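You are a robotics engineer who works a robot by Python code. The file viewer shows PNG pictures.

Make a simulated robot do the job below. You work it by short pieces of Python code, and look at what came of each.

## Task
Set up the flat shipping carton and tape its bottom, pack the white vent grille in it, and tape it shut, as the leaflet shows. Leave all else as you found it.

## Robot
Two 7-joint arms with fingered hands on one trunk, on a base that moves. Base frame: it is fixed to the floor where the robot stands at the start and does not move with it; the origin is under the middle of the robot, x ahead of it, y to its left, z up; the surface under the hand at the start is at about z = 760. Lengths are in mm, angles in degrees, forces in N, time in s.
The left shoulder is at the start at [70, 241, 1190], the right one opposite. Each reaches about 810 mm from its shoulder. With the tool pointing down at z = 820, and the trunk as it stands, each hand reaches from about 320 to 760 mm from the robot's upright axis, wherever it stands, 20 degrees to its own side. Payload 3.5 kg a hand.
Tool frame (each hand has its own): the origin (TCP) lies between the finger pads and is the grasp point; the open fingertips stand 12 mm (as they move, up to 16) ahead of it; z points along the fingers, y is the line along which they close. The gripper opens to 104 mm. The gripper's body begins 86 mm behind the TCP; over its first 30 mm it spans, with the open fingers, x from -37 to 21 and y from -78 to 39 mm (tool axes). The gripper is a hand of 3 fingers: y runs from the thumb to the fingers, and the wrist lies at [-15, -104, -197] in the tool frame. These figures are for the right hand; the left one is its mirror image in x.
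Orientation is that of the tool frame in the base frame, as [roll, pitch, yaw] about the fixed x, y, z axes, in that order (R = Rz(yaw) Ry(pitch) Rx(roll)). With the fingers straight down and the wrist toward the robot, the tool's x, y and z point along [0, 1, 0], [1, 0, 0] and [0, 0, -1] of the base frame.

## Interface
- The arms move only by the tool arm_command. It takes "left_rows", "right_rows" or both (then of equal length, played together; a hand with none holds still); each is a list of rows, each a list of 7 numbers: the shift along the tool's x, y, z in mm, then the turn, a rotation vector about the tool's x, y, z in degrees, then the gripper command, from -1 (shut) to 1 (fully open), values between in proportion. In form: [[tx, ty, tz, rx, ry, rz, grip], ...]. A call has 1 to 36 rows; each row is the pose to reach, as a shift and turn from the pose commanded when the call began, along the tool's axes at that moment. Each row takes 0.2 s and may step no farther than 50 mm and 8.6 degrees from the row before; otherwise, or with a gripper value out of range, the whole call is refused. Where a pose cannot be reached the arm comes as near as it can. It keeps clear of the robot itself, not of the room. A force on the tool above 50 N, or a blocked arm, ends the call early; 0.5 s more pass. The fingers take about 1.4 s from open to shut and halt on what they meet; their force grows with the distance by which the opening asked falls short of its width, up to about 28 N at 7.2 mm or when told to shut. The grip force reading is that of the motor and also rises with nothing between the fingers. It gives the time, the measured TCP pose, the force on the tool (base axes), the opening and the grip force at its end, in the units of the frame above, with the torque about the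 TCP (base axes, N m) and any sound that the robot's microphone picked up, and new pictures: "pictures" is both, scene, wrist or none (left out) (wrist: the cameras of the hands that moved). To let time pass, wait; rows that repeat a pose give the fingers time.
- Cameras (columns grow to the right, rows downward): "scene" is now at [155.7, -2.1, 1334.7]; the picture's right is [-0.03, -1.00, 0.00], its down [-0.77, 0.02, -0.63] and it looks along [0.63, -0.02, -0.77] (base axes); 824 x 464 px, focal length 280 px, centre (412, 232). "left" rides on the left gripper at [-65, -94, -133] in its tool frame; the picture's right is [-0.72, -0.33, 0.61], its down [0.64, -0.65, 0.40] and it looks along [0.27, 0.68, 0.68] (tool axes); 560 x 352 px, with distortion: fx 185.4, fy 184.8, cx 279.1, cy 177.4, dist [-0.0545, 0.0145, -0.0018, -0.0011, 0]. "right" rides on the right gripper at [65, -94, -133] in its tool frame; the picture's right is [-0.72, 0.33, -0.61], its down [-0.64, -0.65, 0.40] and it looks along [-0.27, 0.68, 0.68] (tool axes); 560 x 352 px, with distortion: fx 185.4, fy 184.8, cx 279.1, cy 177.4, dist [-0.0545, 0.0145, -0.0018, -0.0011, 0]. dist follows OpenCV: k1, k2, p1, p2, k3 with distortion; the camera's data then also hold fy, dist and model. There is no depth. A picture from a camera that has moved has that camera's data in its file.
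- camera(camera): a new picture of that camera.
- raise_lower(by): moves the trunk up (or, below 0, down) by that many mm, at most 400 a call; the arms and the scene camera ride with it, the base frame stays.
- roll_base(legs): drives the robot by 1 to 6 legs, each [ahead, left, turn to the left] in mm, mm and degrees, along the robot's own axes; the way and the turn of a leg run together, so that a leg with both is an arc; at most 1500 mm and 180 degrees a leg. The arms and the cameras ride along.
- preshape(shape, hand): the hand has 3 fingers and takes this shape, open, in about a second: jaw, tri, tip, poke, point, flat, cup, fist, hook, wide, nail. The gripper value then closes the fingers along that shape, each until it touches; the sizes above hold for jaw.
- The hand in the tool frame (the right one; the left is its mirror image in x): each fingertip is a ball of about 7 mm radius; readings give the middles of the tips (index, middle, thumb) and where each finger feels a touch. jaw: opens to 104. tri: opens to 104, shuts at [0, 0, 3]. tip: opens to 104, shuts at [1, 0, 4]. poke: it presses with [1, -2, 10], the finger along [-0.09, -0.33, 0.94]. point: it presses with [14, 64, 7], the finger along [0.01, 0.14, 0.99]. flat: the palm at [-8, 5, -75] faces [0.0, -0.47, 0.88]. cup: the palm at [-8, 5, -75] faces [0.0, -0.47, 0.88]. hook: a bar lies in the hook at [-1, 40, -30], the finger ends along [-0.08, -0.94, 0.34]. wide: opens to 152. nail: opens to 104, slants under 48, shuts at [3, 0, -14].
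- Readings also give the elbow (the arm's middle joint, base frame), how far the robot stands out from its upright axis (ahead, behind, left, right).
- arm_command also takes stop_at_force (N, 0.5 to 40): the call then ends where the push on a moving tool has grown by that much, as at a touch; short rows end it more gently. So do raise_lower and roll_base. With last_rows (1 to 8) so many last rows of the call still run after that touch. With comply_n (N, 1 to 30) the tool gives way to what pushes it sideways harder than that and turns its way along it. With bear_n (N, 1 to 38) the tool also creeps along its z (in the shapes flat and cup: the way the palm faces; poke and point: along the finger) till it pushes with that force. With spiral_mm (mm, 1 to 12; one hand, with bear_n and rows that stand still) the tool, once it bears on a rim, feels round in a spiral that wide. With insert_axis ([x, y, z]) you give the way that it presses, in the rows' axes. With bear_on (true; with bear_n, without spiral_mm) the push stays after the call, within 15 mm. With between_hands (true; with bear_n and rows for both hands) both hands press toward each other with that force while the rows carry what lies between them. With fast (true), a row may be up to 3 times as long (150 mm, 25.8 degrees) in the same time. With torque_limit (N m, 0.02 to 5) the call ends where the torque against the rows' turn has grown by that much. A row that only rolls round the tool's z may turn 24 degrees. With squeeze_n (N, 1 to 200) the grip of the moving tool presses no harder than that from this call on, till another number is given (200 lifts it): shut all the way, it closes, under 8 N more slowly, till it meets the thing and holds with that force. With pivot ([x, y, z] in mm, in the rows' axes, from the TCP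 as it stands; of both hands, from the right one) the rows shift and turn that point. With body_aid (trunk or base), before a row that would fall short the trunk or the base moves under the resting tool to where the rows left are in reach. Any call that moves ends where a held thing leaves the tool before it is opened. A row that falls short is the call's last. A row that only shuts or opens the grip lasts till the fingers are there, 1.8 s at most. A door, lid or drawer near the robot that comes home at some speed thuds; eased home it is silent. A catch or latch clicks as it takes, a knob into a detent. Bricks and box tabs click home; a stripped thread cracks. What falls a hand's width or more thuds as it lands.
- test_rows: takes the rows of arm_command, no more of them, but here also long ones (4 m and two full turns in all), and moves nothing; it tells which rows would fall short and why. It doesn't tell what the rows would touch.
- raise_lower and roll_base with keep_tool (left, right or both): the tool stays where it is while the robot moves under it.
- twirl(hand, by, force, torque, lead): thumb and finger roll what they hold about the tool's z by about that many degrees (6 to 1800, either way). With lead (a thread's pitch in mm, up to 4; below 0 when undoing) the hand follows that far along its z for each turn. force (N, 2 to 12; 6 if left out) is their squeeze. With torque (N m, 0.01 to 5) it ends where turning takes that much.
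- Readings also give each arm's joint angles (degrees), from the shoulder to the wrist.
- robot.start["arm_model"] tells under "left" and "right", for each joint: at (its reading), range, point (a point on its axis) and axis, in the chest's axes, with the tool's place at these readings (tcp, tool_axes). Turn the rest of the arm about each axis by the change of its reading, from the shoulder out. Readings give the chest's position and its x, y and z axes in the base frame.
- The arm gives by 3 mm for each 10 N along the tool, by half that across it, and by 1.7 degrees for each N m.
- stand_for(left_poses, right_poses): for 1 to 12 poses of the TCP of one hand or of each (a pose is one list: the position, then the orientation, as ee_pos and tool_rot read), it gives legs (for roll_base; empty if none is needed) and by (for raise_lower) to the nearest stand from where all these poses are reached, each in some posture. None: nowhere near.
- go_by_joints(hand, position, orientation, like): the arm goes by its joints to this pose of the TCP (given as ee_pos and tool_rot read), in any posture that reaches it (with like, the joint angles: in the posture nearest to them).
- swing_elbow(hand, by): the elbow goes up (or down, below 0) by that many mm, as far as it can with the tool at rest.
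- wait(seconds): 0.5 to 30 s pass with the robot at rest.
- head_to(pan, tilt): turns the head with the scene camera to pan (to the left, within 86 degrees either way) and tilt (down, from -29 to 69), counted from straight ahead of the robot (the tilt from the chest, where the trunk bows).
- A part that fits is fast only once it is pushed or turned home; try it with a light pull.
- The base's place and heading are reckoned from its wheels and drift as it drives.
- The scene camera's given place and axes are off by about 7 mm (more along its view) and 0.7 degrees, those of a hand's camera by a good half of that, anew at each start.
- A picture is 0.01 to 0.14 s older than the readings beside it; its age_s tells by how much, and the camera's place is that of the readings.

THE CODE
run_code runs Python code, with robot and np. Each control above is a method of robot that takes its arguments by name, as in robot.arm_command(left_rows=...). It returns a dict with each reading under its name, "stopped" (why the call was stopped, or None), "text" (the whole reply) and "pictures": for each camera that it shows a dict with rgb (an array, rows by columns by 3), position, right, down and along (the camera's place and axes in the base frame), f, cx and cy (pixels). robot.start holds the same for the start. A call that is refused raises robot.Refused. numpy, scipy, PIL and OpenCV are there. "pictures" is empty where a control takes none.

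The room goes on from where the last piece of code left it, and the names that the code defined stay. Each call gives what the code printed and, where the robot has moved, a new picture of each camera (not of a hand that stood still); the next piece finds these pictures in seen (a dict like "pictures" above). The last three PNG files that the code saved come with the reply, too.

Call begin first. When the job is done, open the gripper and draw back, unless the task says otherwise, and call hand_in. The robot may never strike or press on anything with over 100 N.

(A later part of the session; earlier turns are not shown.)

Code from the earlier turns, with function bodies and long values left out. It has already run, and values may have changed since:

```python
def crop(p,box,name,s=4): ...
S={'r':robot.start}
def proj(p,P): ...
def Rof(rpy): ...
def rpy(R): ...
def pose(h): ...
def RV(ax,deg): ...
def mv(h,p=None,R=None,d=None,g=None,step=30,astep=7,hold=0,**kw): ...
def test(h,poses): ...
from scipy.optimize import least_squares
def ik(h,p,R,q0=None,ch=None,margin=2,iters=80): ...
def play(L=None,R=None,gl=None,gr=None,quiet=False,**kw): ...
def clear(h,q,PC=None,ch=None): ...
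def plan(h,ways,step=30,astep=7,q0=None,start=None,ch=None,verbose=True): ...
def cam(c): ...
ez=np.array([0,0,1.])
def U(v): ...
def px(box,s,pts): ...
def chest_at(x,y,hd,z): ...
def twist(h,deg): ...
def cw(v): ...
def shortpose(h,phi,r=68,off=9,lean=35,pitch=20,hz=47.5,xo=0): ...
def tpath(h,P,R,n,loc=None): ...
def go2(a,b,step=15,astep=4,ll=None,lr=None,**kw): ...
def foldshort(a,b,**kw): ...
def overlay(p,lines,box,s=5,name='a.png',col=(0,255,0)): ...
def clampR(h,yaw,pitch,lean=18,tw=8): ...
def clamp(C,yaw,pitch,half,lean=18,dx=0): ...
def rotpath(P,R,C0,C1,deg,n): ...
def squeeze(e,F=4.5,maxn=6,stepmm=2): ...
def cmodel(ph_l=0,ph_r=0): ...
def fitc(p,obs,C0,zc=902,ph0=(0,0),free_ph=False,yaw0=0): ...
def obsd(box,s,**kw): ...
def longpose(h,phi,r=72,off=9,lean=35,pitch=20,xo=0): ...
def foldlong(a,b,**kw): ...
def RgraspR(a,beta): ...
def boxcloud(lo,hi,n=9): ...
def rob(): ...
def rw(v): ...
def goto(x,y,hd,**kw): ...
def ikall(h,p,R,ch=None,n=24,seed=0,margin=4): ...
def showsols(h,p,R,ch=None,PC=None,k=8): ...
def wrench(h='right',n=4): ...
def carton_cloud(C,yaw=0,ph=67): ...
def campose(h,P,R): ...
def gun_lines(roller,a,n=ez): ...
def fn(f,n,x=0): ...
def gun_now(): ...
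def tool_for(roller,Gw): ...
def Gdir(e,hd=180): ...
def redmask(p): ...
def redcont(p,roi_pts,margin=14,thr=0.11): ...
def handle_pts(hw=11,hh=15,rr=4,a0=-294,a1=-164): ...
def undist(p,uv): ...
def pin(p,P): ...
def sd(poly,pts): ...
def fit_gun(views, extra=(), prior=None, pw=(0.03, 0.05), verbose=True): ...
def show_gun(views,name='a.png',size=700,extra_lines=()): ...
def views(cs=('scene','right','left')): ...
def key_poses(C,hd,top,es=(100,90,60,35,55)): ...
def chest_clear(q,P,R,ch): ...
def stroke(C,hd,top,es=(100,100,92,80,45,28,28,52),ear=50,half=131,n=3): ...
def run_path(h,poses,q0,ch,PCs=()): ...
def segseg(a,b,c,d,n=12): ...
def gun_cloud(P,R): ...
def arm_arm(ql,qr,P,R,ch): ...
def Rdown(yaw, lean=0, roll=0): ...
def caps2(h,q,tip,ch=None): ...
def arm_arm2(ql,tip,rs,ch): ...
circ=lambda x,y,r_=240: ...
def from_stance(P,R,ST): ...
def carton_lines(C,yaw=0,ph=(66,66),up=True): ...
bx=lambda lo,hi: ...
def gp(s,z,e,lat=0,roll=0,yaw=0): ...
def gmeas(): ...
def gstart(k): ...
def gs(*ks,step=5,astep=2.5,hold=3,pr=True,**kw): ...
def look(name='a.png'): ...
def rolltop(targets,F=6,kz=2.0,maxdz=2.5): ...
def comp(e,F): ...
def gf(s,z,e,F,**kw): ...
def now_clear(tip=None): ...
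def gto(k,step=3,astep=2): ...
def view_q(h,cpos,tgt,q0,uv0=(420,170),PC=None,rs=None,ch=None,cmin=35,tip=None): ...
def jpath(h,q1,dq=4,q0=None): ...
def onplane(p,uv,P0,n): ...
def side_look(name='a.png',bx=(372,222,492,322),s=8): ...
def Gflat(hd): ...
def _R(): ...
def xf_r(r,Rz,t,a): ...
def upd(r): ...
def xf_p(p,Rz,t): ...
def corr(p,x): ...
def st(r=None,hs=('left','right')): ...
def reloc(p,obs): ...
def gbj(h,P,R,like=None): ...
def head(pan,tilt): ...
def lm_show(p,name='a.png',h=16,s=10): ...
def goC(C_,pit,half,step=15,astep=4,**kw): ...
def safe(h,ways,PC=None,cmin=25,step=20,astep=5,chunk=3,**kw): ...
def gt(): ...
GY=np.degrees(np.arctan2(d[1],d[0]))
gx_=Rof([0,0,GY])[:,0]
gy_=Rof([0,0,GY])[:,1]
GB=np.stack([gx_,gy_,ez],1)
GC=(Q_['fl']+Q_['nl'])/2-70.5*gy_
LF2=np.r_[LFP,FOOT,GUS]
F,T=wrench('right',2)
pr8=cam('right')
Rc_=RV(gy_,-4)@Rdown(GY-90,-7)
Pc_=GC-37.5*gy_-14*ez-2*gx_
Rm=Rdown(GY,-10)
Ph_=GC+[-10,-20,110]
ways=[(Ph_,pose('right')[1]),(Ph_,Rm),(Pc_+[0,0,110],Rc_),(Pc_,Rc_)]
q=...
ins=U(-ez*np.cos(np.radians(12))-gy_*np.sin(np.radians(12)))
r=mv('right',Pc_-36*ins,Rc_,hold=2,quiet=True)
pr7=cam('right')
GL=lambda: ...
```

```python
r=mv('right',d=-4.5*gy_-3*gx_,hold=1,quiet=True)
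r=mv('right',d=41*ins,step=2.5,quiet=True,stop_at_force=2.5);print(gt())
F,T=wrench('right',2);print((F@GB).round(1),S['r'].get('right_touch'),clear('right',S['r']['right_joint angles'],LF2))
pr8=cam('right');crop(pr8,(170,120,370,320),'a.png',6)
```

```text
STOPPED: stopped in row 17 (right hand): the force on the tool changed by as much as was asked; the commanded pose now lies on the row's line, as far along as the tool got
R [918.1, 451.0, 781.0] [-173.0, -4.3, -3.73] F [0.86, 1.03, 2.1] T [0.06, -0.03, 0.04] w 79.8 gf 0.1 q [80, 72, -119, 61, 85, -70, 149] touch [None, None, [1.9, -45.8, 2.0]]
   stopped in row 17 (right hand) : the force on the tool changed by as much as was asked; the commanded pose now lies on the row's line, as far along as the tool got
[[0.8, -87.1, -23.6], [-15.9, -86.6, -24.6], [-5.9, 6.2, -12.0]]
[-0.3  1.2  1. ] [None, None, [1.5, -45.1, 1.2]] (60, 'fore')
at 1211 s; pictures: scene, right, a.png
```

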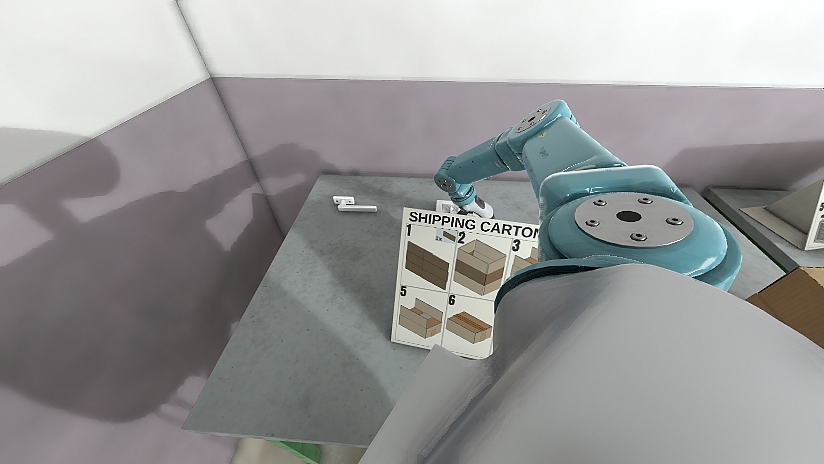

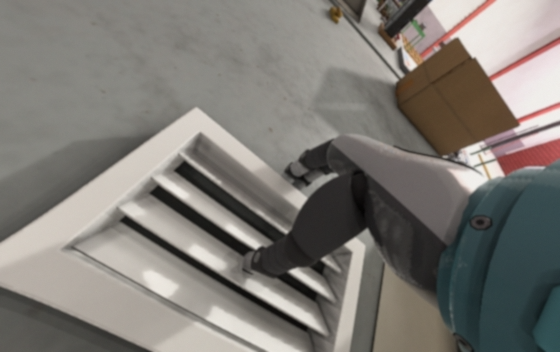

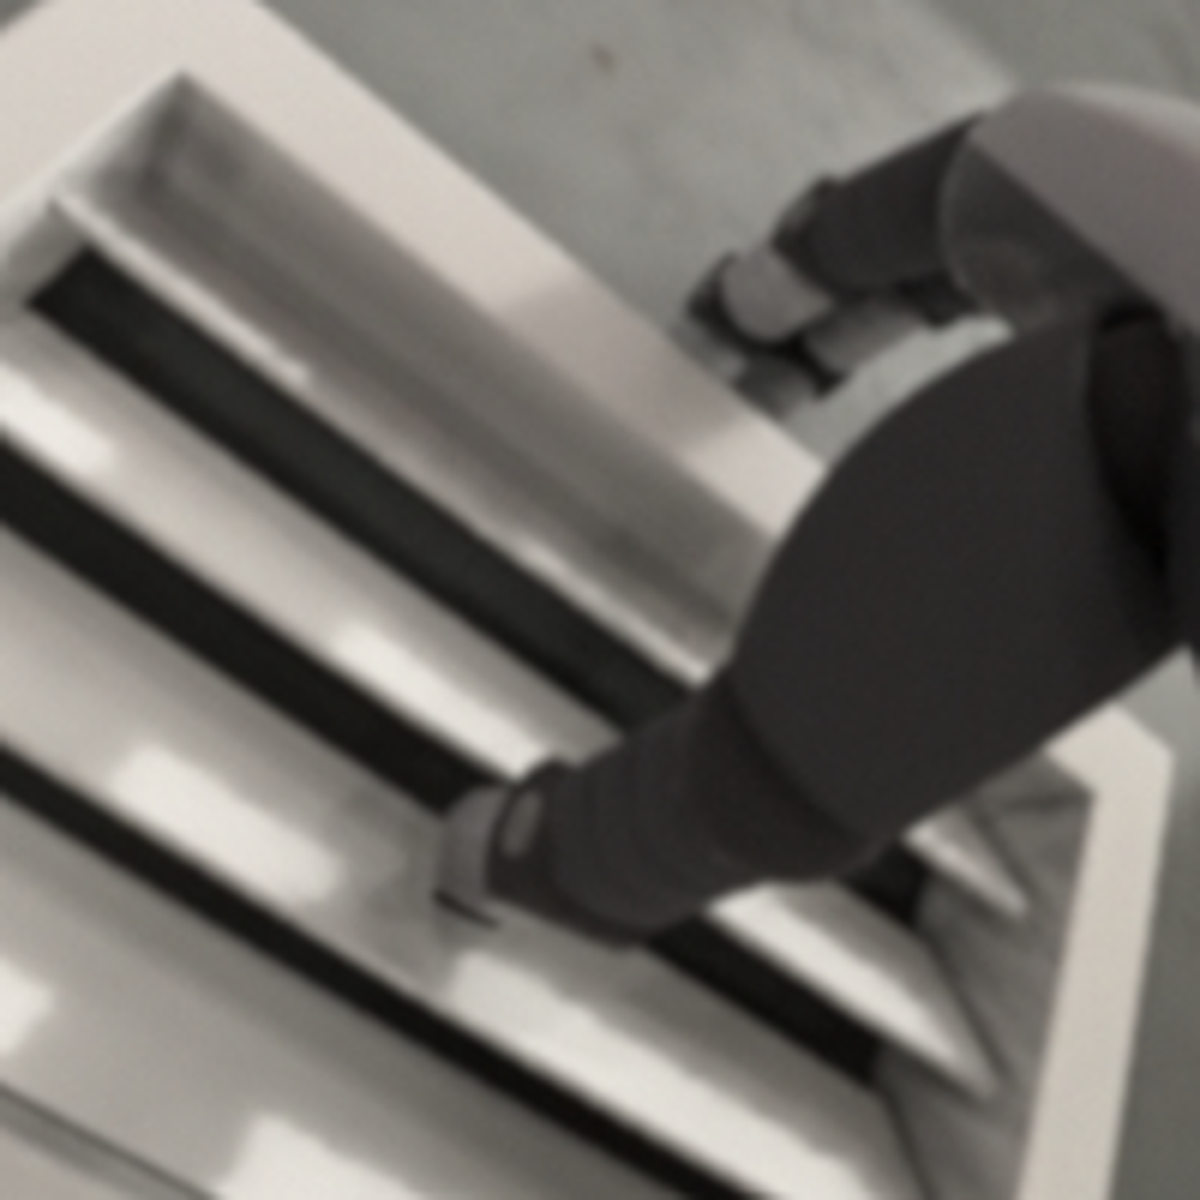

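```python
import inspect
st()
gt()
```

```text
L [171.4, 1019.8, 1015.0] [167.4, 40.1, 146.97] F [0.11, -0.24, -0.12] T [-0.03, 0.01, -0.02] w 95.9 gf 0.1 q [-11, 44, 24, 139, 65, -61, 41] touch None
R [918.3, 451.1, 780.8] [-173.0, -4.3, -3.73] F [-0.2, 1.32, 0.67] T [-0.01, -0.02, 0.01] w 78.3 gf 0.1 q [80, 72, -119, 61, 85, -70, 149] touch [None, None, [1.5, -45.1, 1.2]]
at 1211 s; pictures: none, as the robot has not moved
```

```python
print(gt())
for g in (0.4,0.3,0.2):
    r=mv('right',g=g,hold=2,quiet=True);st(r,['right']);print(gt())
```

```text
[[1.0, -87.0, -23.8], [-15.7, -86.5, -24.8], [-5.8, 6.4, -12.2]]
R [919.4, 450.8, 780.6] [-173.1, -4.3, -3.73] F [0.18, 0.54, 0.95] T [0.03, 0.01, 0.0] w 72.4 gf 0.1 q [80, 72, -119, 61, 85, -70, 149] touch [None, None, [3.8, -49.9, 9.4]]
[[1.6, -83.1, -23.6], [-15.0, -84.2, -25.7], [-5.0, 4.1, -12.2]]
R [919.0, 451.4, 780.6] [-173.1, -4.3, -3.73] F [0.09, 0.25, 0.45] T [-0.01, 0.03, -0.03] w 67.5 gf 1.7 q [80, 72, -119, 61, 85, -70, 149] touch [[6.4, 33.8, 4.0], None, [-0.8, -36.0, -4.2]]
[[2.2, -79.8, -23.4], [-15.3, -82.3, -25.3], [-5.0, -0.4, -12.9]]
R [919.0, 451.1, 780.4] [-173.2, -4.5, -3.73] F [-0.0, 0.6, 0.01] T [-0.14, 0.01, -0.05] w 64.5 gf 7.1 q [80, 72, -119, 61, 85, -70, 150] touch [[5.8, 34.0, 5.1], [-11.4, 34.5, 5.3], [-0.4, -36.0, -4.6]]
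[[1.8, -79.0, -23.1], [-15.7, -80.1, -25.2], [-5.3, -1.4, -13.7]]
at 1216 s; pictures: scene, right
```

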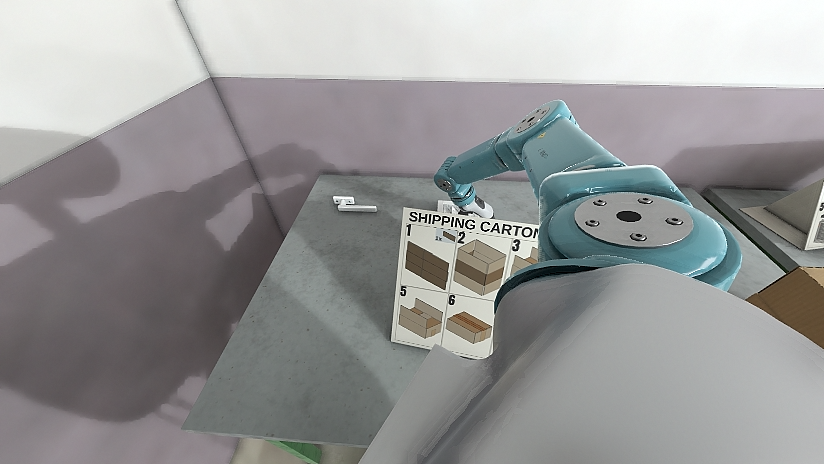

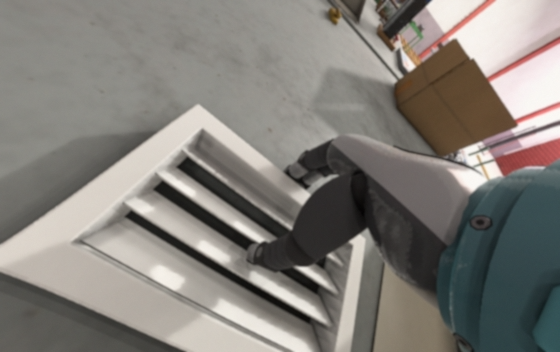

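```python
r=mv('right',g=0.1,hold=2,quiet=True);st(r,['right']);print(gt())
r=mv('right',g=0.0,hold=2,quiet=True);st(r,['right']);print(gt())
for i in range(3):
    r=mv('right',d=[0,0,4],hold=2,quiet=True);st(r,['right']);print(gt())
```

```text
R [919.1, 451.6, 780.3] [-173.6, -4.4, -3.63] F [0.2, 0.28, -0.11] T [-0.25, -0.04, 0.05] w 61.0 gf 15.1 q [80, 72, -119, 61, 85, -70, 150] touch [[5.3, 35.3, 4.3], [-11.7, 34.1, 4.2], [-0.2, -35.4, -4.6]]
[[1.9, -78.5, -23.0], [-15.6, -79.7, -25.1], [-5.0, -3.2, -13.6]]
R [919.0, 451.7, 780.5] [-173.6, -4.4, -3.73] F [0.36, 0.1, 0.23] T [-0.31, -0.0, 0.0] w 59.2 gf 27.8 q [80, 72, -119, 61, 85, -70, 150] touch [[5.7, 35.0, 4.1], [-11.4, 34.7, 4.4], [0.4, -35.3, -6.2]]
[[1.7, -78.5, -22.8], [-15.3, -78.5, -24.2], [-4.9, -2.7, -13.9]]
R [918.0, 451.7, 784.7] [-173.3, -4.4, -3.73] F [-0.22, -0.57, -3.97] T [-0.15, -0.01, -0.03] w 58.5 gf 25.5 q [80, 72, -119, 62, 85, -71, 150] touch [[5.5, 34.8, 3.1], [-10.6, 35.0, 5.1], [-0.6, -34.8, -6.0]]
[[0.7, -78.5, -18.8], [-15.8, -79.0, -19.7], [-5.9, -2.8, -9.5]]
R [919.3, 451.4, 788.6] [-173.3, -4.2, -3.73] F [0.03, 0.38, -4.23] T [-0.14, 0.02, -0.01] w 58.5 gf 25.0 q [81, 73, -119, 63, 84, -72, 150] touch [[6.2, 34.4, 4.0], [-10.7, 34.7, 5.5], [0.2, -35.2, -5.2]]
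[[2.0, -78.7, -14.9], [-14.5, -79.2, -15.8], [-4.6, -3.0, -5.6]]
R [918.4, 449.5, 793.2] [-173.4, -4.2, -3.63] F [-0.29, -0.3, -3.83] T [-0.17, 0.02, 0.0] w 58.5 gf 25.4 q [82, 74, -118, 64, 83, -72, 150] touch [[5.6, 34.5, 3.6], [-10.6, 35.0, 5.0], [0.1, -35.3, -5.7]]
[[1.3, -80.6, -10.2], [-15.2, -81.2, -11.1], [-5.4, -5.0, -1.0]]
at 1220 s; pictures: scene, right
```

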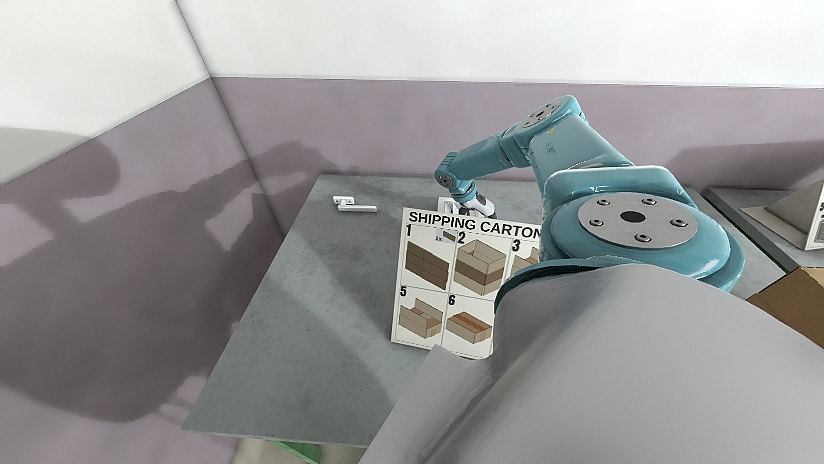

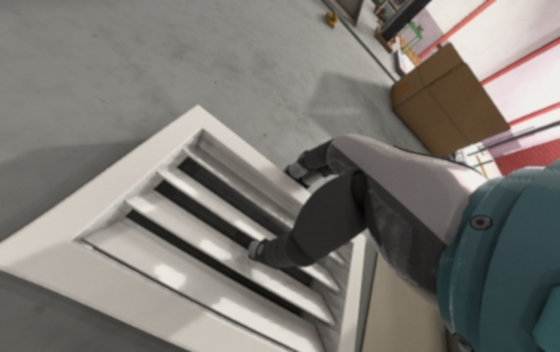

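```python
P0_=np.array([919,451.7,780.5]);R0_=Rof([-173.6,-4.4,-3.73])
GT_p=R0_.T@(GC-P0_);GT_R=R0_.T@GB
def grille_now(P=None,R=None):
    if P is None: P,R=pose('right')
    return P+R@GT_p,R@GT_R
def grille_lines(P=None,R=None):
    c,Bq=grille_now(P,R)
    return [[c+Bq@[sx*110,sy*70.5,0] for sx,sy in ((1,1),(1,-1),(-1,-1),(-1,1),(1,1))]]+[[c+Bq@[-92,y_,-4.5],c+Bq@[92,y_,-4.5]] for y_ in (47,23,-2,-26.5)]
print(GT_p.round(1))
P,R=pose('right')
pl=plan('right',[(P+[0,0,50],R),(P+[0,0,100],R),(P+[0,0,150],R),(P+[0,0,200],R),(P+[0,0,250],R),(P+[0,0,300],R)])
print(S['r']['chest position'],S['r']['right_elbow'])
```

```text
[  6.3 -41.9  -9.9]
  [918. 450. 843.] q [  90.   80. -116.   72.   78.  -81.  150.] err 0.0 leaflet (78, 'fore')
  [918. 450. 893.] q [  97.   85. -113.   77.   75.  -91.  148.] err 0.0 leaflet (78, 'fore')
  [918. 450. 943.] q [ 103.   88. -109.   80.   72. -100.  145.] err 0.0 leaflet (78, 'fore')
  [918. 450. 993.] q [ 108.   89. -104.   81.   69. -109.  142.] err 0.0 leaflet (78, 'fore')
  [ 918.  450. 1043.] q [ 153.   85. -145.   77.   72. -113.  138.] err 10.8 leaflet (78, 'fore')
  [ 918.  450. 1093.] q [ 153.   77. -145.   67.   76. -113.  132.] err 30.3 leaflet (78, 'fore')
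[205.2, 574.7, 1215.2] [714.1, 402.1, 1172.2]
at 1220 s; pictures: none, as the robot has not moved
```

```python
P,R=pose('right')
ok=safe('right',[(np.array([P[0],P[1],950]),R)],LF2,cmin=25)
st(None,['right'])
if ok:
    r=upd(robot.raise_lower(by=150));st(r);print(r['chest position'])
```

```text
ok (92, 'fore') [ 100.   88. -103.   80.   71. -102.  145.] [ 693.  344. 1211.]
R [919.0, 451.6, 951.9] [-173.5, -4.3, -3.63] F [0.1, 0.0, -4.0] T [-0.17, 0.0, 0.0] w 58.5 gf 25.3 q [100, 88, -103, 80, 71, -102, 145] touch [[5.7, 35.2, 3.7], [-10.8, 35.1, 5.5], [-0.3, -34.8, -6.1]]
L [172.0, 1018.6, 1163.2] [167.4, 40.1, 146.97] F [0.09, 0.2, 0.6] T [0.01, 0.0, -0.01] w 95.9 gf 0.1 q [-9, 50, 16, 133, 64, -56, 44] touch None
R [919.9, 451.8, 1100.0] [-173.6, -4.0, -3.73] F [-0.79, -0.33, -4.0] T [-0.15, 0.04, 0.01] w 58.7 gf 24.5 q [59, 81, -61, 72, 64, -107, 142] touch [[6.7, 35.1, 4.2], [-10.5, 34.5, 4.7], [-0.6, -35.4, -6.3]]
[189.5, 548.8, 1362.0]
at 1225 s; pictures: scene, right, left
```

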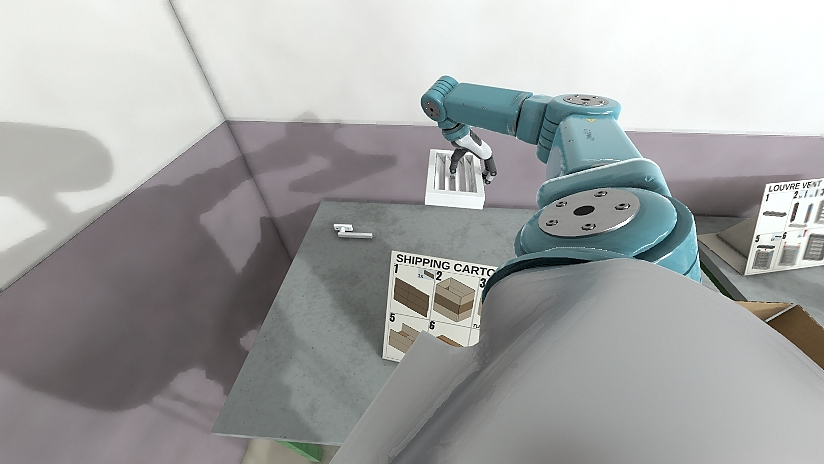

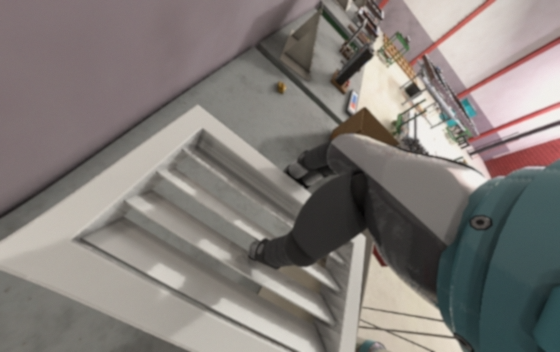

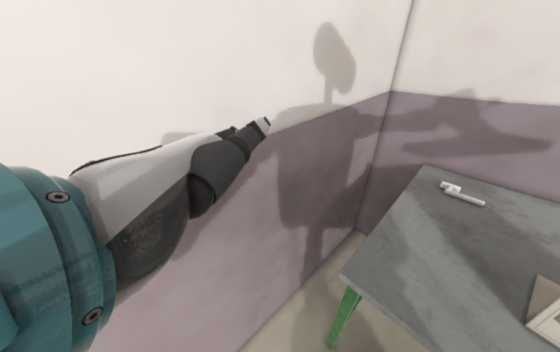

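```python
print(S['r']['right_elbow'],S['r']['robot x, y, heading'])
r=goto(-150,500,S['r']['robot x, y, heading'][2]);st(r)
CH=chest_at(228,-611,61.5,1260)
CC0=np.array([573,-200,0.])
# target pose: grille frame rotated 180 deg
def tool_for_grille(c,yaw):
    Bq=Rof([0,0,yaw]);R=Bq@GT_R.T;return np.array(c,float)-R@GT_p,R
for z in (803,900,1010):
    P,R=tool_for_grille([573,-206,z],180.5);print(P.round(),np.round(rpy(R),1));showsols('right',P,R,CH,k=5)
```

```text
[692.2, 344.9, 1330.8] [179.0, 537.7, 58.57]
base [-137.9, 499.3, 59.27] None chest [-131.5, 508.2, 1363.2]
L [-154.2, 978.8, 1164.2] [167.4, 40.1, 147.57] F [0.28, 0.51, 0.2] T [-0.01, 0.01, 0.0] w 95.9 gf 0.0 q [-9, 50, 16, 134, 64, -57, 44] touch None
R [600.2, 419.1, 1099.2] [-173.6, -4.0, -3.03] F [-0.01, 0.4, -4.4] T [-0.13, 0.02, 0.0] w 58.7 gf 24.7 q [59, 81, -61, 72, 64, -107, 142] touch [[6.3, 34.4, 3.9], [-11.6, 35.3, 4.9], [-0.2, -34.4, -6.8]]
[ 578. -165.  788.] [-173.6   -4.4 -179.4]
   q [ 34.  -7.  -6.  63.  12. -65. -23.] elbow [ 513. -509. 1011.] marg 16 (325, 'fing') 
   q [ 39.   6. -30.  63.  29. -60.  -7.] elbow [ 571. -523. 1020.] marg 29 (325, 'fing') 
   q [ 46.  15. -50.  63.  41. -53.   4.] elbow [ 613. -522. 1044.] marg 38 (325, 'fing') 
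   q [ 55.  20. -70.  63.  51. -46.  14.] elbow [ 642. -513. 1075.] marg 43 (325, 'fing') 
   q [  88.   10. -142.   63.   89.  -11.   40.] elbow [ 638. -435. 1199.] marg 5 (325, 'fing') 
[ 578. -165.  885.] [-173.6   -4.4 -179.4]
   q [ 37.  -6.  -8.  79.  13. -83. -16.] elbow [ 522. -503. 1018.] marg 17 (317, 'fing') 
   q [ 37. -19.   9.  79.  -2. -85. -31.] elbow [ 468. -480. 1028.] marg 4 (317, 'fing') 
   q [ 51.  20. -49.  79.  43. -68.  12.] elbow [ 645. -524. 1069.] marg 43 (317, 'fing') 
   q [ 62.  26. -70.  79.  54. -58.  22.] elbow [ 678. -517. 1113.] marg 49 (317, 'fing') 
   q [ 104.   14. -143.   79.  -90.   15. -135.] elbow [ 657. -445. 1283.] marg 4 (317, 'fing') 
[ 578. -165.  995.] [-173.6   -4.4 -179.4]
   q [  46.   -6.   -8.   88.   14. -100.  -12.] elbow [ 536. -470. 1049.] marg 15 (316, 'fing') 
   q [ 52.  12. -30.  88.  36. -91.   7.] elbow [ 621. -495. 1072.] marg 24 (316, 'fing') 
   q [ 63.  24. -51.  88.  52. -79.  20.] elbow [ 675. -507. 1121.] marg 36 (316, 'fing') 
   q [ 81.  32. -80.  88.  67. -63.  30.] elbow [ 709. -508. 1197.] marg 52 (316, 'fing') 
   q [ 121.   17. -143.   88.  -71.   21. -149.] elbow [ 658. -469. 1364.] marg 4 (316, 'fing')
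at 1228 s; pictures: scene, right, left
```

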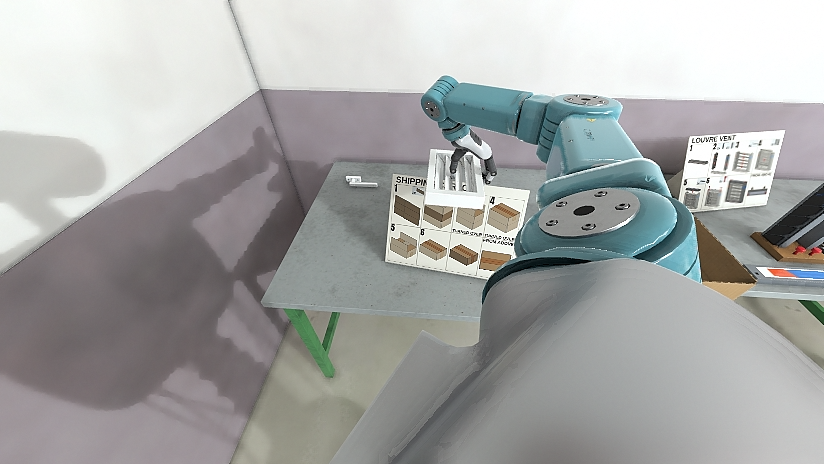

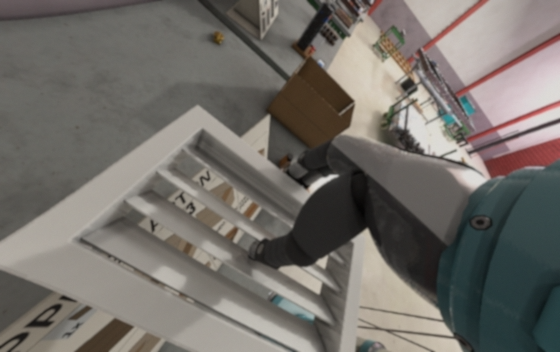

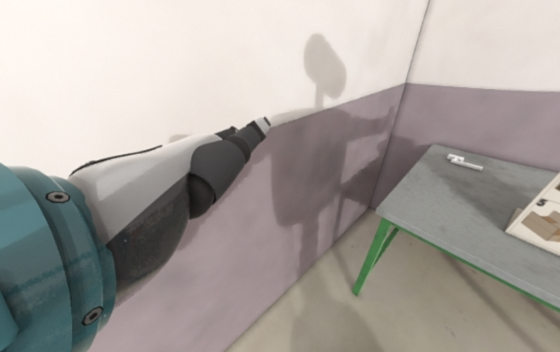

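```python
STA=(228,-611,61.5)
Pt,Rt=tool_for_grille([573,-206,1115],180.5);Pt,Rt=from_stance(Pt,Rt,STA)
P,R=pose('right');print(Pt.round(),np.round(rpy(Rt),1))
o,Rb=rob()
W_=[(o+Rb@[400,-560,1100],RV(ez,45)@R),(o+Rb@[480,-420,1100],RV(ez,90)@R),(o+Rb@[540,-260,1100],RV(ez,135)@R),(Pt,Rt)]
pl=plan('right',W_)
print(test('right',pl[::2]))
```

```text
[ 229.  931. 1100.] [-173.6   -4.4  178.3]
  [ 548.  557. 1100.] q [  61.   75.  -62.   94.   55. -102.  123.] err 0.0 leaflet (96, 'fing')
  [ 468.  697. 1100.] q [ 65.  64. -65. 103.  48. -93.  98.] err 0.0 leaflet (96, 'fing')
  [ 362.  831. 1100.] q [ 70.  47. -69.  97.  50. -79.  66.] err 0.0 leaflet (96, 'fing')
  [ 229.  931. 1100.] q [ 74.  27. -72.  80.  65. -66.  23.] err 0.0 leaflet (96, 'fing')
every row is in reach
right fingertips at the last pose, as now bent (base frame): [[325.0, 897.0, 1093.0], [342.0, 894.0, 1092.0], [318.0, 822.0, 1102.0]]
at 1228 s; pictures: scene
```

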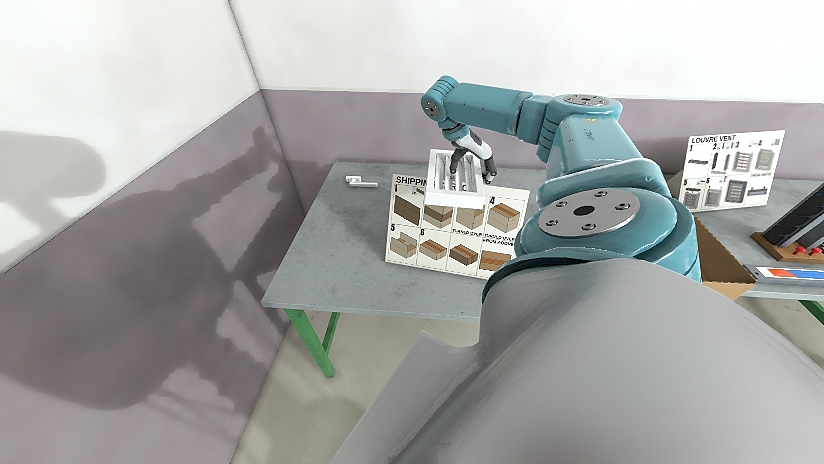

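```python
pl=plan('right',W_,step=22,astep=5,verbose=False)
r=play(R=pl);print(r['right_elbow'],r['chest position'])
p=head(-30,35)
```

```text
R [228.7, 928.6, 1099.7] [-173.5, -4.3, 178.37] F [0.49, 0.22, -4.1] T [0.15, 0.01, -0.01] w 58.7 gf 26.1 q [74, 27, -71, 80, 65, -67, 22] touch [[5.7, 33.4, 4.0], [-11.5, 33.4, 3.8], [0.5, -34.8, -6.8]]
[319.2, 576.5, 1279.7] [-131.8, 508.7, 1361.6]
at 1238 s; pictures: scene, right
```

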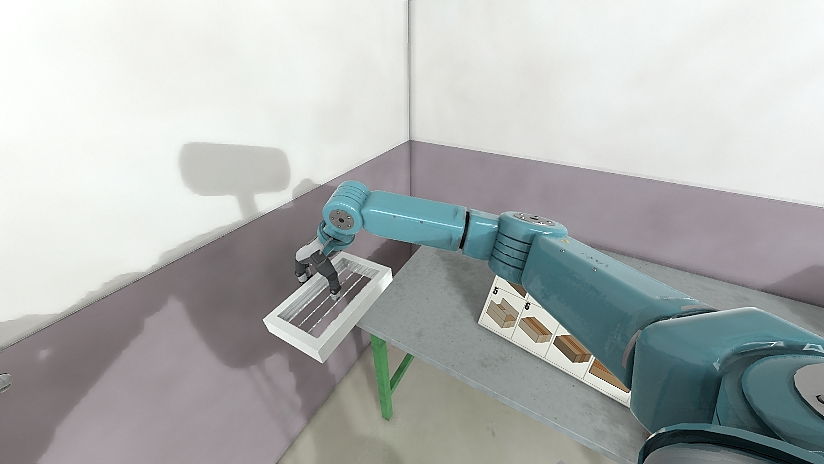

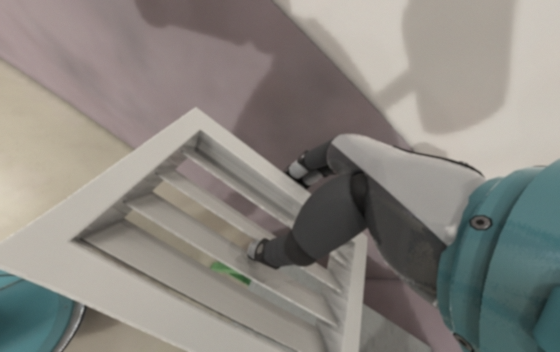

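```python
hd=S['r']['robot x, y, heading'][2]
r=goto(0,-300,hd)
p=head(-40,45);cv_=lm_show(p);st(None,['right'])
```

```text
base [-35.3, -304.6, 55.57] None chest [-27.9, -291.6, 1361.6]
R [357.1, 108.7, 1099.4] [-173.5, -4.5, 174.77] F [0.51, -0.18, -4.2] T [0.14, -0.05, 0.02] w 58.5 gf 25.6 q [74, 27, -71, 80, 65, -67, 23] touch [[6.9, 34.1, 3.6], [-10.7, 34.0, 3.9], [1.4, -34.8, -7.2]]
at 1244 s; pictures: scene, right, left, a.png
```

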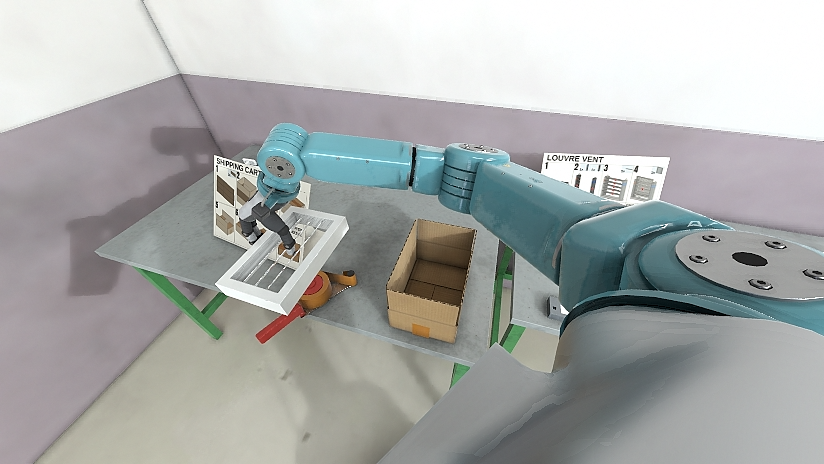

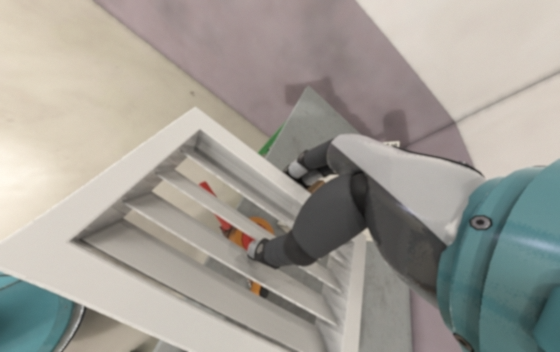

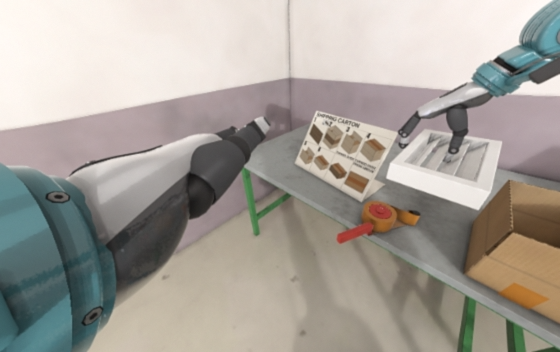

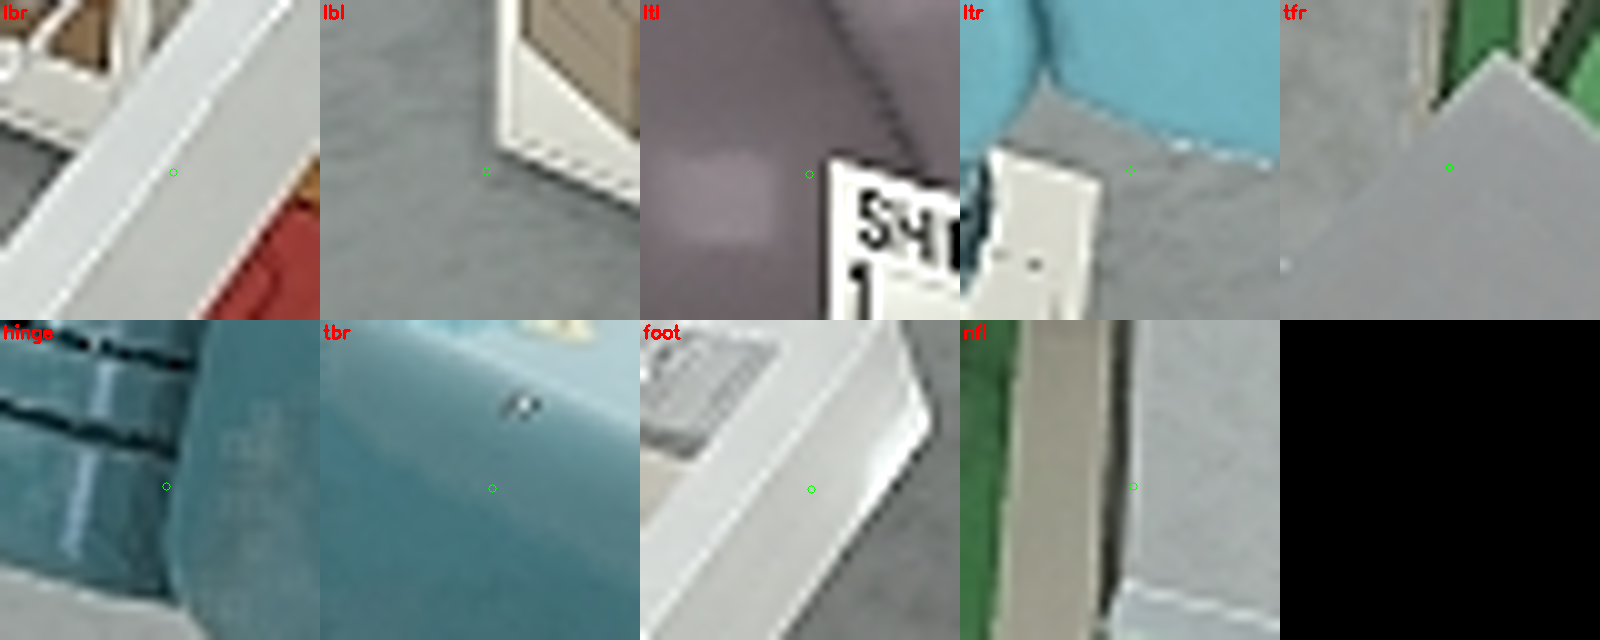

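```python
p=reloc(p,cv_(lbl=(498,147),ltl=(830,160),ltr=(1102,183),nfl=(1124,578)))
r=goto(200,-611,61.5)
p=head(-15,45);cv_=lm_show(p);st(None,['right'])
```

```text
drift [ 16.66 -26.27   2.21] res [-0.3  0.5  0.1  0.3  1.3  0.1 -1.1  0.1]
base now [-6.9, -332.3, 57.78]
base [203.0, -603.8, 61.88] None chest [207.5, -592.8, 1361.0]
R [548.4, -154.7, 1100.4] [-173.5, -4.5, -179.02] F [0.44, -0.47, -4.0] T [0.15, 0.01, -0.05] w 58.5 gf 26.1 q [74, 27, -71, 80, 65, -67, 23] touch [[7.5, 34.7, 3.9], [-11.0, 34.9, 3.4], [0.4, -35.2, -6.8]]
at 1248 s; pictures: scene, right, left, a.png
```

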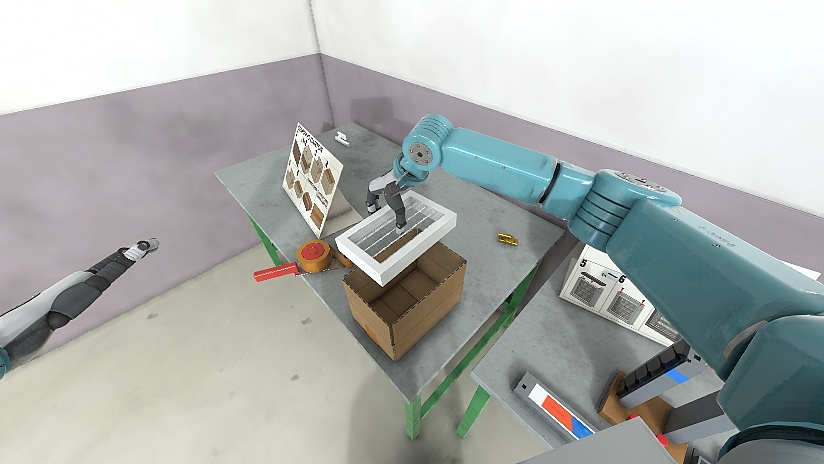

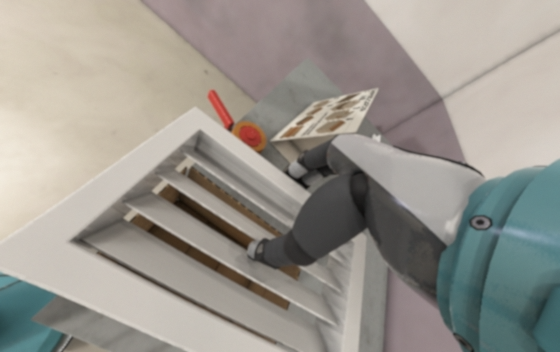

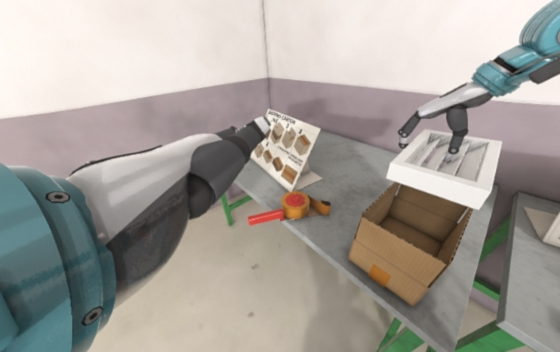

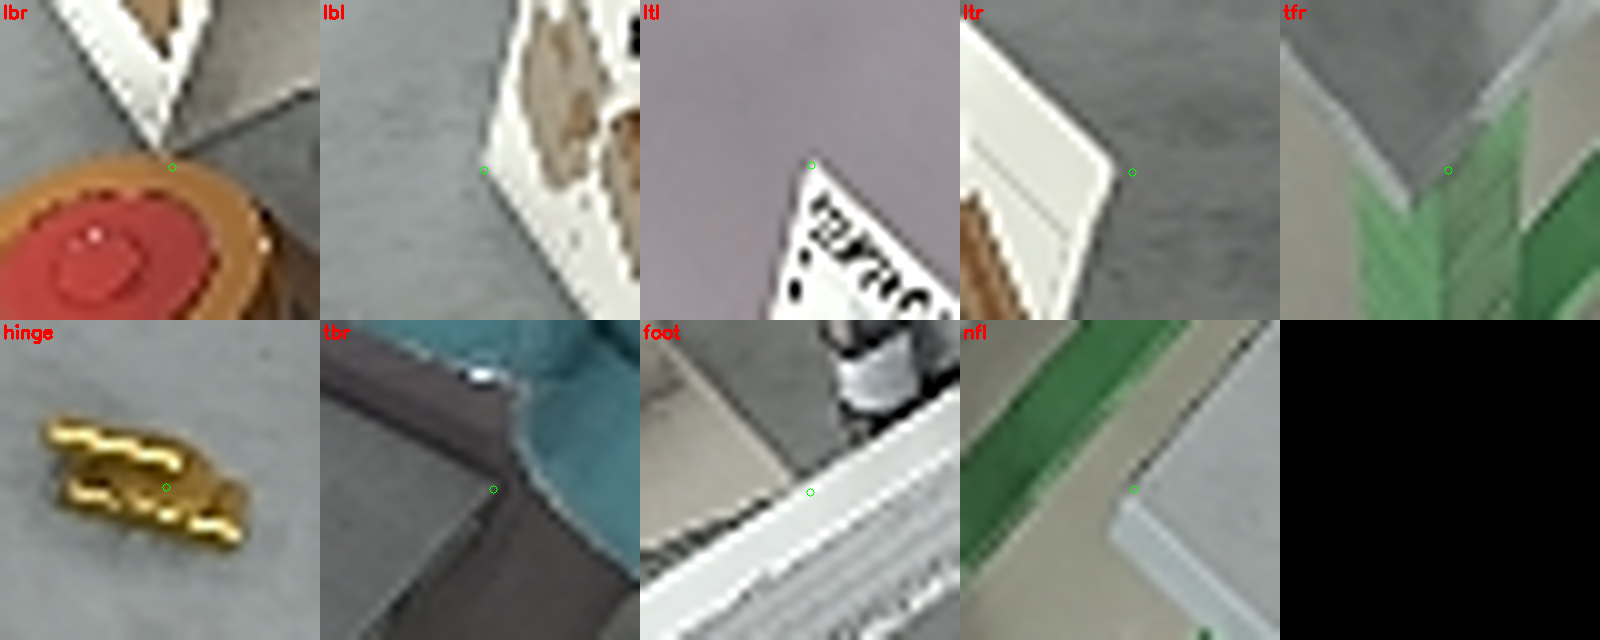

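```python
p=reloc(p,cv_(lbr=(160,155),lbl=(484,168),ltl=(810,162),ltr=(1114,168),tfr=(1412,188),hinge=(150,483),tbr=(494,487),nfl=(1120,496)))
def open_lines(C,yaw=0,ps=(0,0),pl_=(0,0)):
    Rz=Rof([0,0,yaw]);W=lambda v:np.array([C[0],C[1],0.])+np.array(v,float)@Rz.T;L=[]
    for z in (761,863): L.append(W([[130,91,z],[-130,91,z],[-130,-91,z],[130,-91,z],[130,91,z]]))
    for a in (1,-1):
        for b in (1,-1): L.append(W([[130*a,91*b,761],[130*a,91*b,863]]))
    for b,p_ in zip((1,-1),pl_):
        y=b*(90-90*np.sin(np.radians(p_)));z=863+90*np.cos(np.radians(p_));L.append(W([[130,90*b,863],[130,y,z],[-130,y,z],[-130,90*b,863]]))
    for a,p_ in zip((1,-1),ps):
        x=a*(129-90*np.sin(np.radians(p_)));z=859+90*np.cos(np.radians(p_));L.append(W([[129*a,87,859],[x,87,z],[x,-87,z],[129*a,-87,859]]))
    return L
pL=cam('left')
overlay(p,open_lines([573,-200],0.5)+grille_lines(),(320,180,490,380),6,'a.png');
overlay(pL,open_lines([573,-200],0.5)+grille_lines(),(330,110,520,320),5,'b.png');
```

```text
drift [ 3.82 -6.02  0.28] res [ 0.2  1.1 -0.4  0.  -0.3  0.2  0.7  0.4  0.7 -1.3  0.7  0.9 -0.7  1.
 -1.   0. ]
base now [209.9, -608.9, 62.16]
at 1248 s; pictures: a.png, b.png
```

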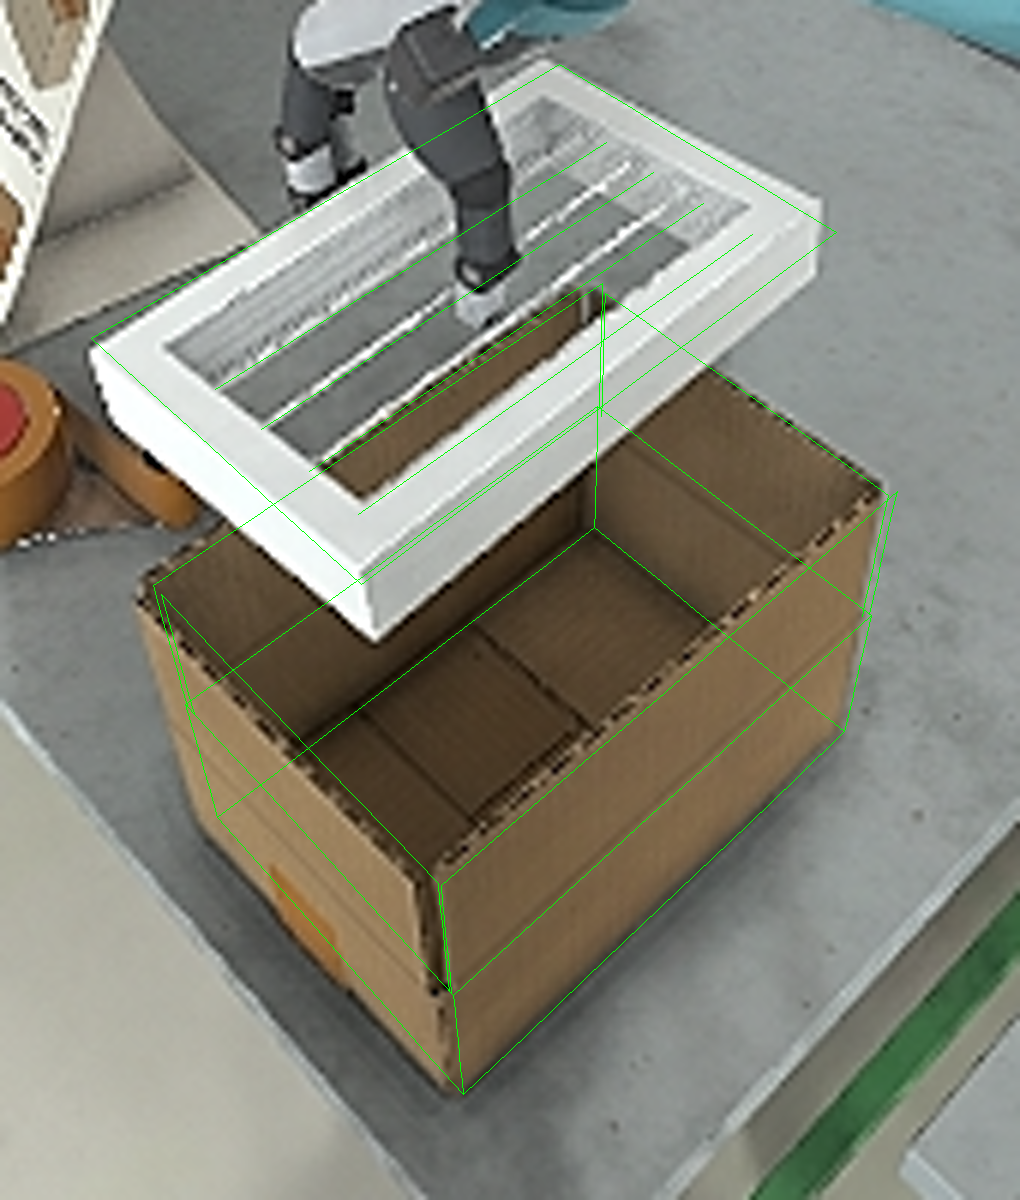

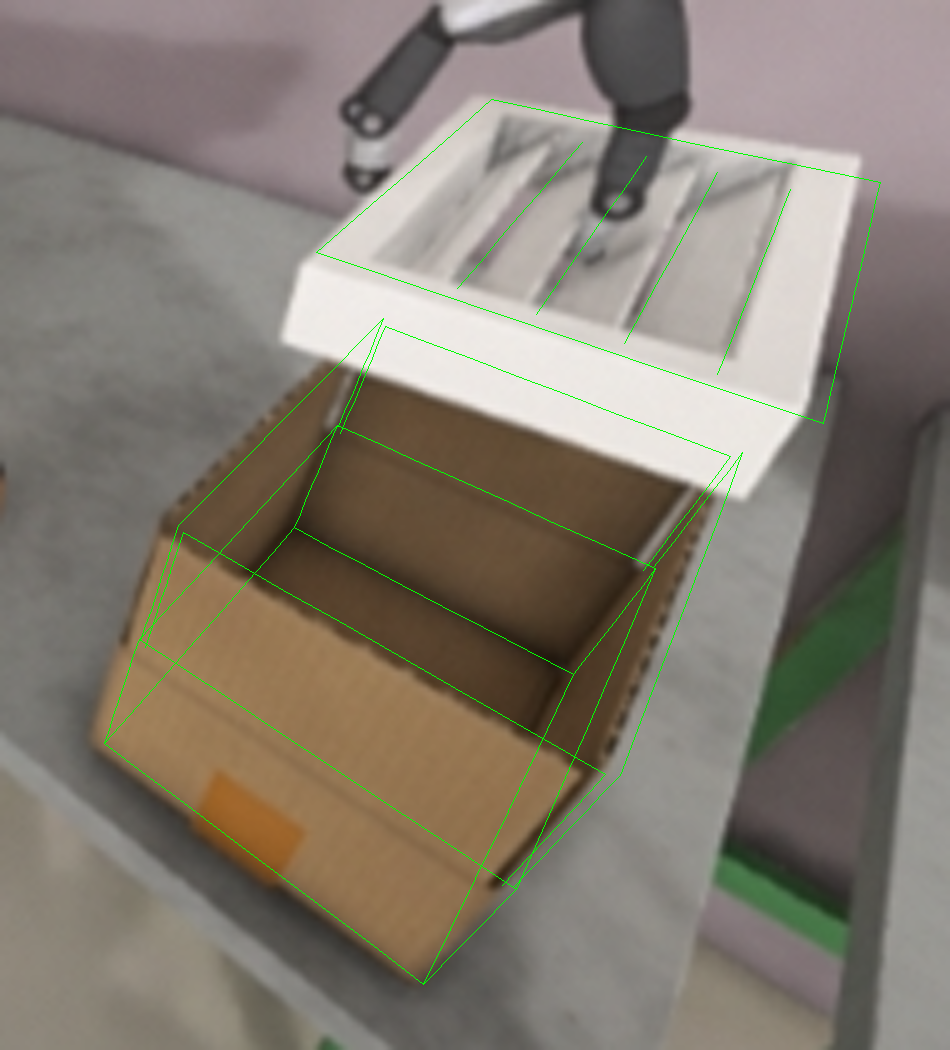

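```python
def fit_rigid(obs,x0,fix=None):
    def f(x):
        R=Rof(x[3:6]);r=[(proj(p_,x[:3]+np.array(m,float)@R.T)-np.array(uv)).ravel() for p_,m,uv in obs]
        if fix: r.append([ (x[i]-v)*10 for i,v in fix.items()])
        return np.concatenate(r)
    s=least_squares(f,x0);print(s.x.round(1),'res',np.abs(s.fun).max().round(2));return s.x
bs=(320,180,490,380);bl=(330,110,520,320)
gs_=(p,[[110,70.5,0],[110,-70.5,0],[-110,-70.5,0],[-110,70.5,0],[-110,-70.5,-35],[110,-70.5,-35],[-110,70.5,-35]],px(bs,6,[(552,62),(822,205),(368,572),(92,352),(378,640),(815,272),(105,415)]))
gl_=(pL,[[110,70.5,0],[110,-70.5,0],[-110,-70.5,0],[-110,70.5,0],[-110,70.5,-35],[-110,-70.5,-35]],px(bl,5,[(478,97),(860,157),(805,408),(302,262),(281,340),(745,498)]))
c,Bq=grille_now();print(c.round(1),np.round(rpy(Bq),1))
x0=np.r_[c,0,0,0]
a_=fit_rigid([gs_],x0);b_=fit_rigid([gl_],x0);xg=fit_rigid([gs_,gl_],x0)
cs_=(p,[[-130,91,192],[-130,-91,192],[130,-91,192],[130,91,192],[-130,-91,0],[130,-91,0],[-130,91,0]],px(bs,6,[(140,590),(432,875),(885,487),(595,288),(455,1095),(845,730),(205,830)]))
cl2=(pL,[[-130,91,192],[-130,-91,192],[-130,-91,0],[-130,91,0]],px(bl,5,[(163,525),(597,775),(420,985),(92,740)]))
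x0=np.r_[573,-200,761,0,0,0];fx={2:761,3:0,4:0}
fit_rigid([cs_],x0,fx);fit_rigid([cs_],x0);fit_rigid([cl2],x0,fx);xc=fit_rigid([cs_,cl2],x0,fx)
```

```text
[ 548.7 -198.6 1115.5] [   0.1   -0.1 -178.8]
[ 550.3 -192.8 1114.8   -2.7   -1.     2.9] res 1.51
[ 552.4 -192.4 1114.9   -3.2   -1.5    2.3] res 0.78
[ 550.5 -192.5 1115.2   -3.    -1.4    2.5] res 1.56
[ 570.  -197.3  761.    -0.     0.     1. ] res 2.08
[ 568.9 -200.4  760.5   -1.5    0.6    0.8] res 1.09
[ 568.5 -195.1  761.    -0.    -0.     0.6] res 2.03
[ 569.7 -196.2  761.    -0.1   -0.     0.6] res 2.3
at 1248 s; pictures: none, as the robot has not moved
```

```python
P,R=pose('right');GT_p=R.T@(xg[:3]-P);GT_R=R.T@Rof(xg[3:6])
CC0=np.array([569.5,-196.5,761.]);CY=0.7
def tfg(dx,dy,z,roll=-3,pitch=0):
    Bq=Rof([0,0,CY])@Rof([roll,pitch,0]);R=Bq@GT_R.T;c=CC0+Rof([0,0,CY])@[dx,dy,0];c[2]=z;return c-R@GT_p,R
r=mv('right',*tfg(0,-3,1115),step=10,astep=2)
r=upd(robot.raise_lower(by=-100));st(r);print(r['chest position'],r['right_elbow'])
p=cam('scene');pL=cam('left');print(grille_now()[0])
overlay(p,open_lines(CC0,CY)+grille_lines(),(320,160,510,380),5,'a.png');
overlay(pL,open_lines(CC0,CY)+grille_lines(),(330,100,530,310),5,'b.png');
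```

```text
R [571.3, -164.6, 1100.5] [-173.5, -5.7, 179.46] F [-0.13, 0.39, -3.8] T [0.13, -0.01, 0.03] w 58.5 gf 25.5 q [73, 30, -70, 81, 66, -67, 22] touch [[7.3, 33.7, 4.4], [-11.0, 35.5, 4.4], [1.1, -34.8, -6.7]]
L [167.6, -129.2, 1065.0] [167.3, 40.0, 150.56] F [0.73, -0.34, -0.2] T [-0.01, 0.01, 0.02] w 95.9 gf 0.0 q [-13, 52, 21, 137, 65, -54, 45] touch None
R [571.8, -163.6, 1000.2] [-173.5, -6.0, 179.56] F [0.4, 0.03, -4.1] T [0.16, -0.01, -0.01] w 58.7 gf 25.5 q [62, 25, -48, 86, 53, -80, 18] touch [[7.4, 34.4, 4.3], [-10.8, 34.8, 3.5], [1.5, -35.3, -7.1]]
[223.5, -581.3, 1261.3] [657.6, -509.9, 1123.2]
[ 568.68 -198.02 1015.12]
at 1251 s; pictures: scene, right, left, a.png, b.png
```

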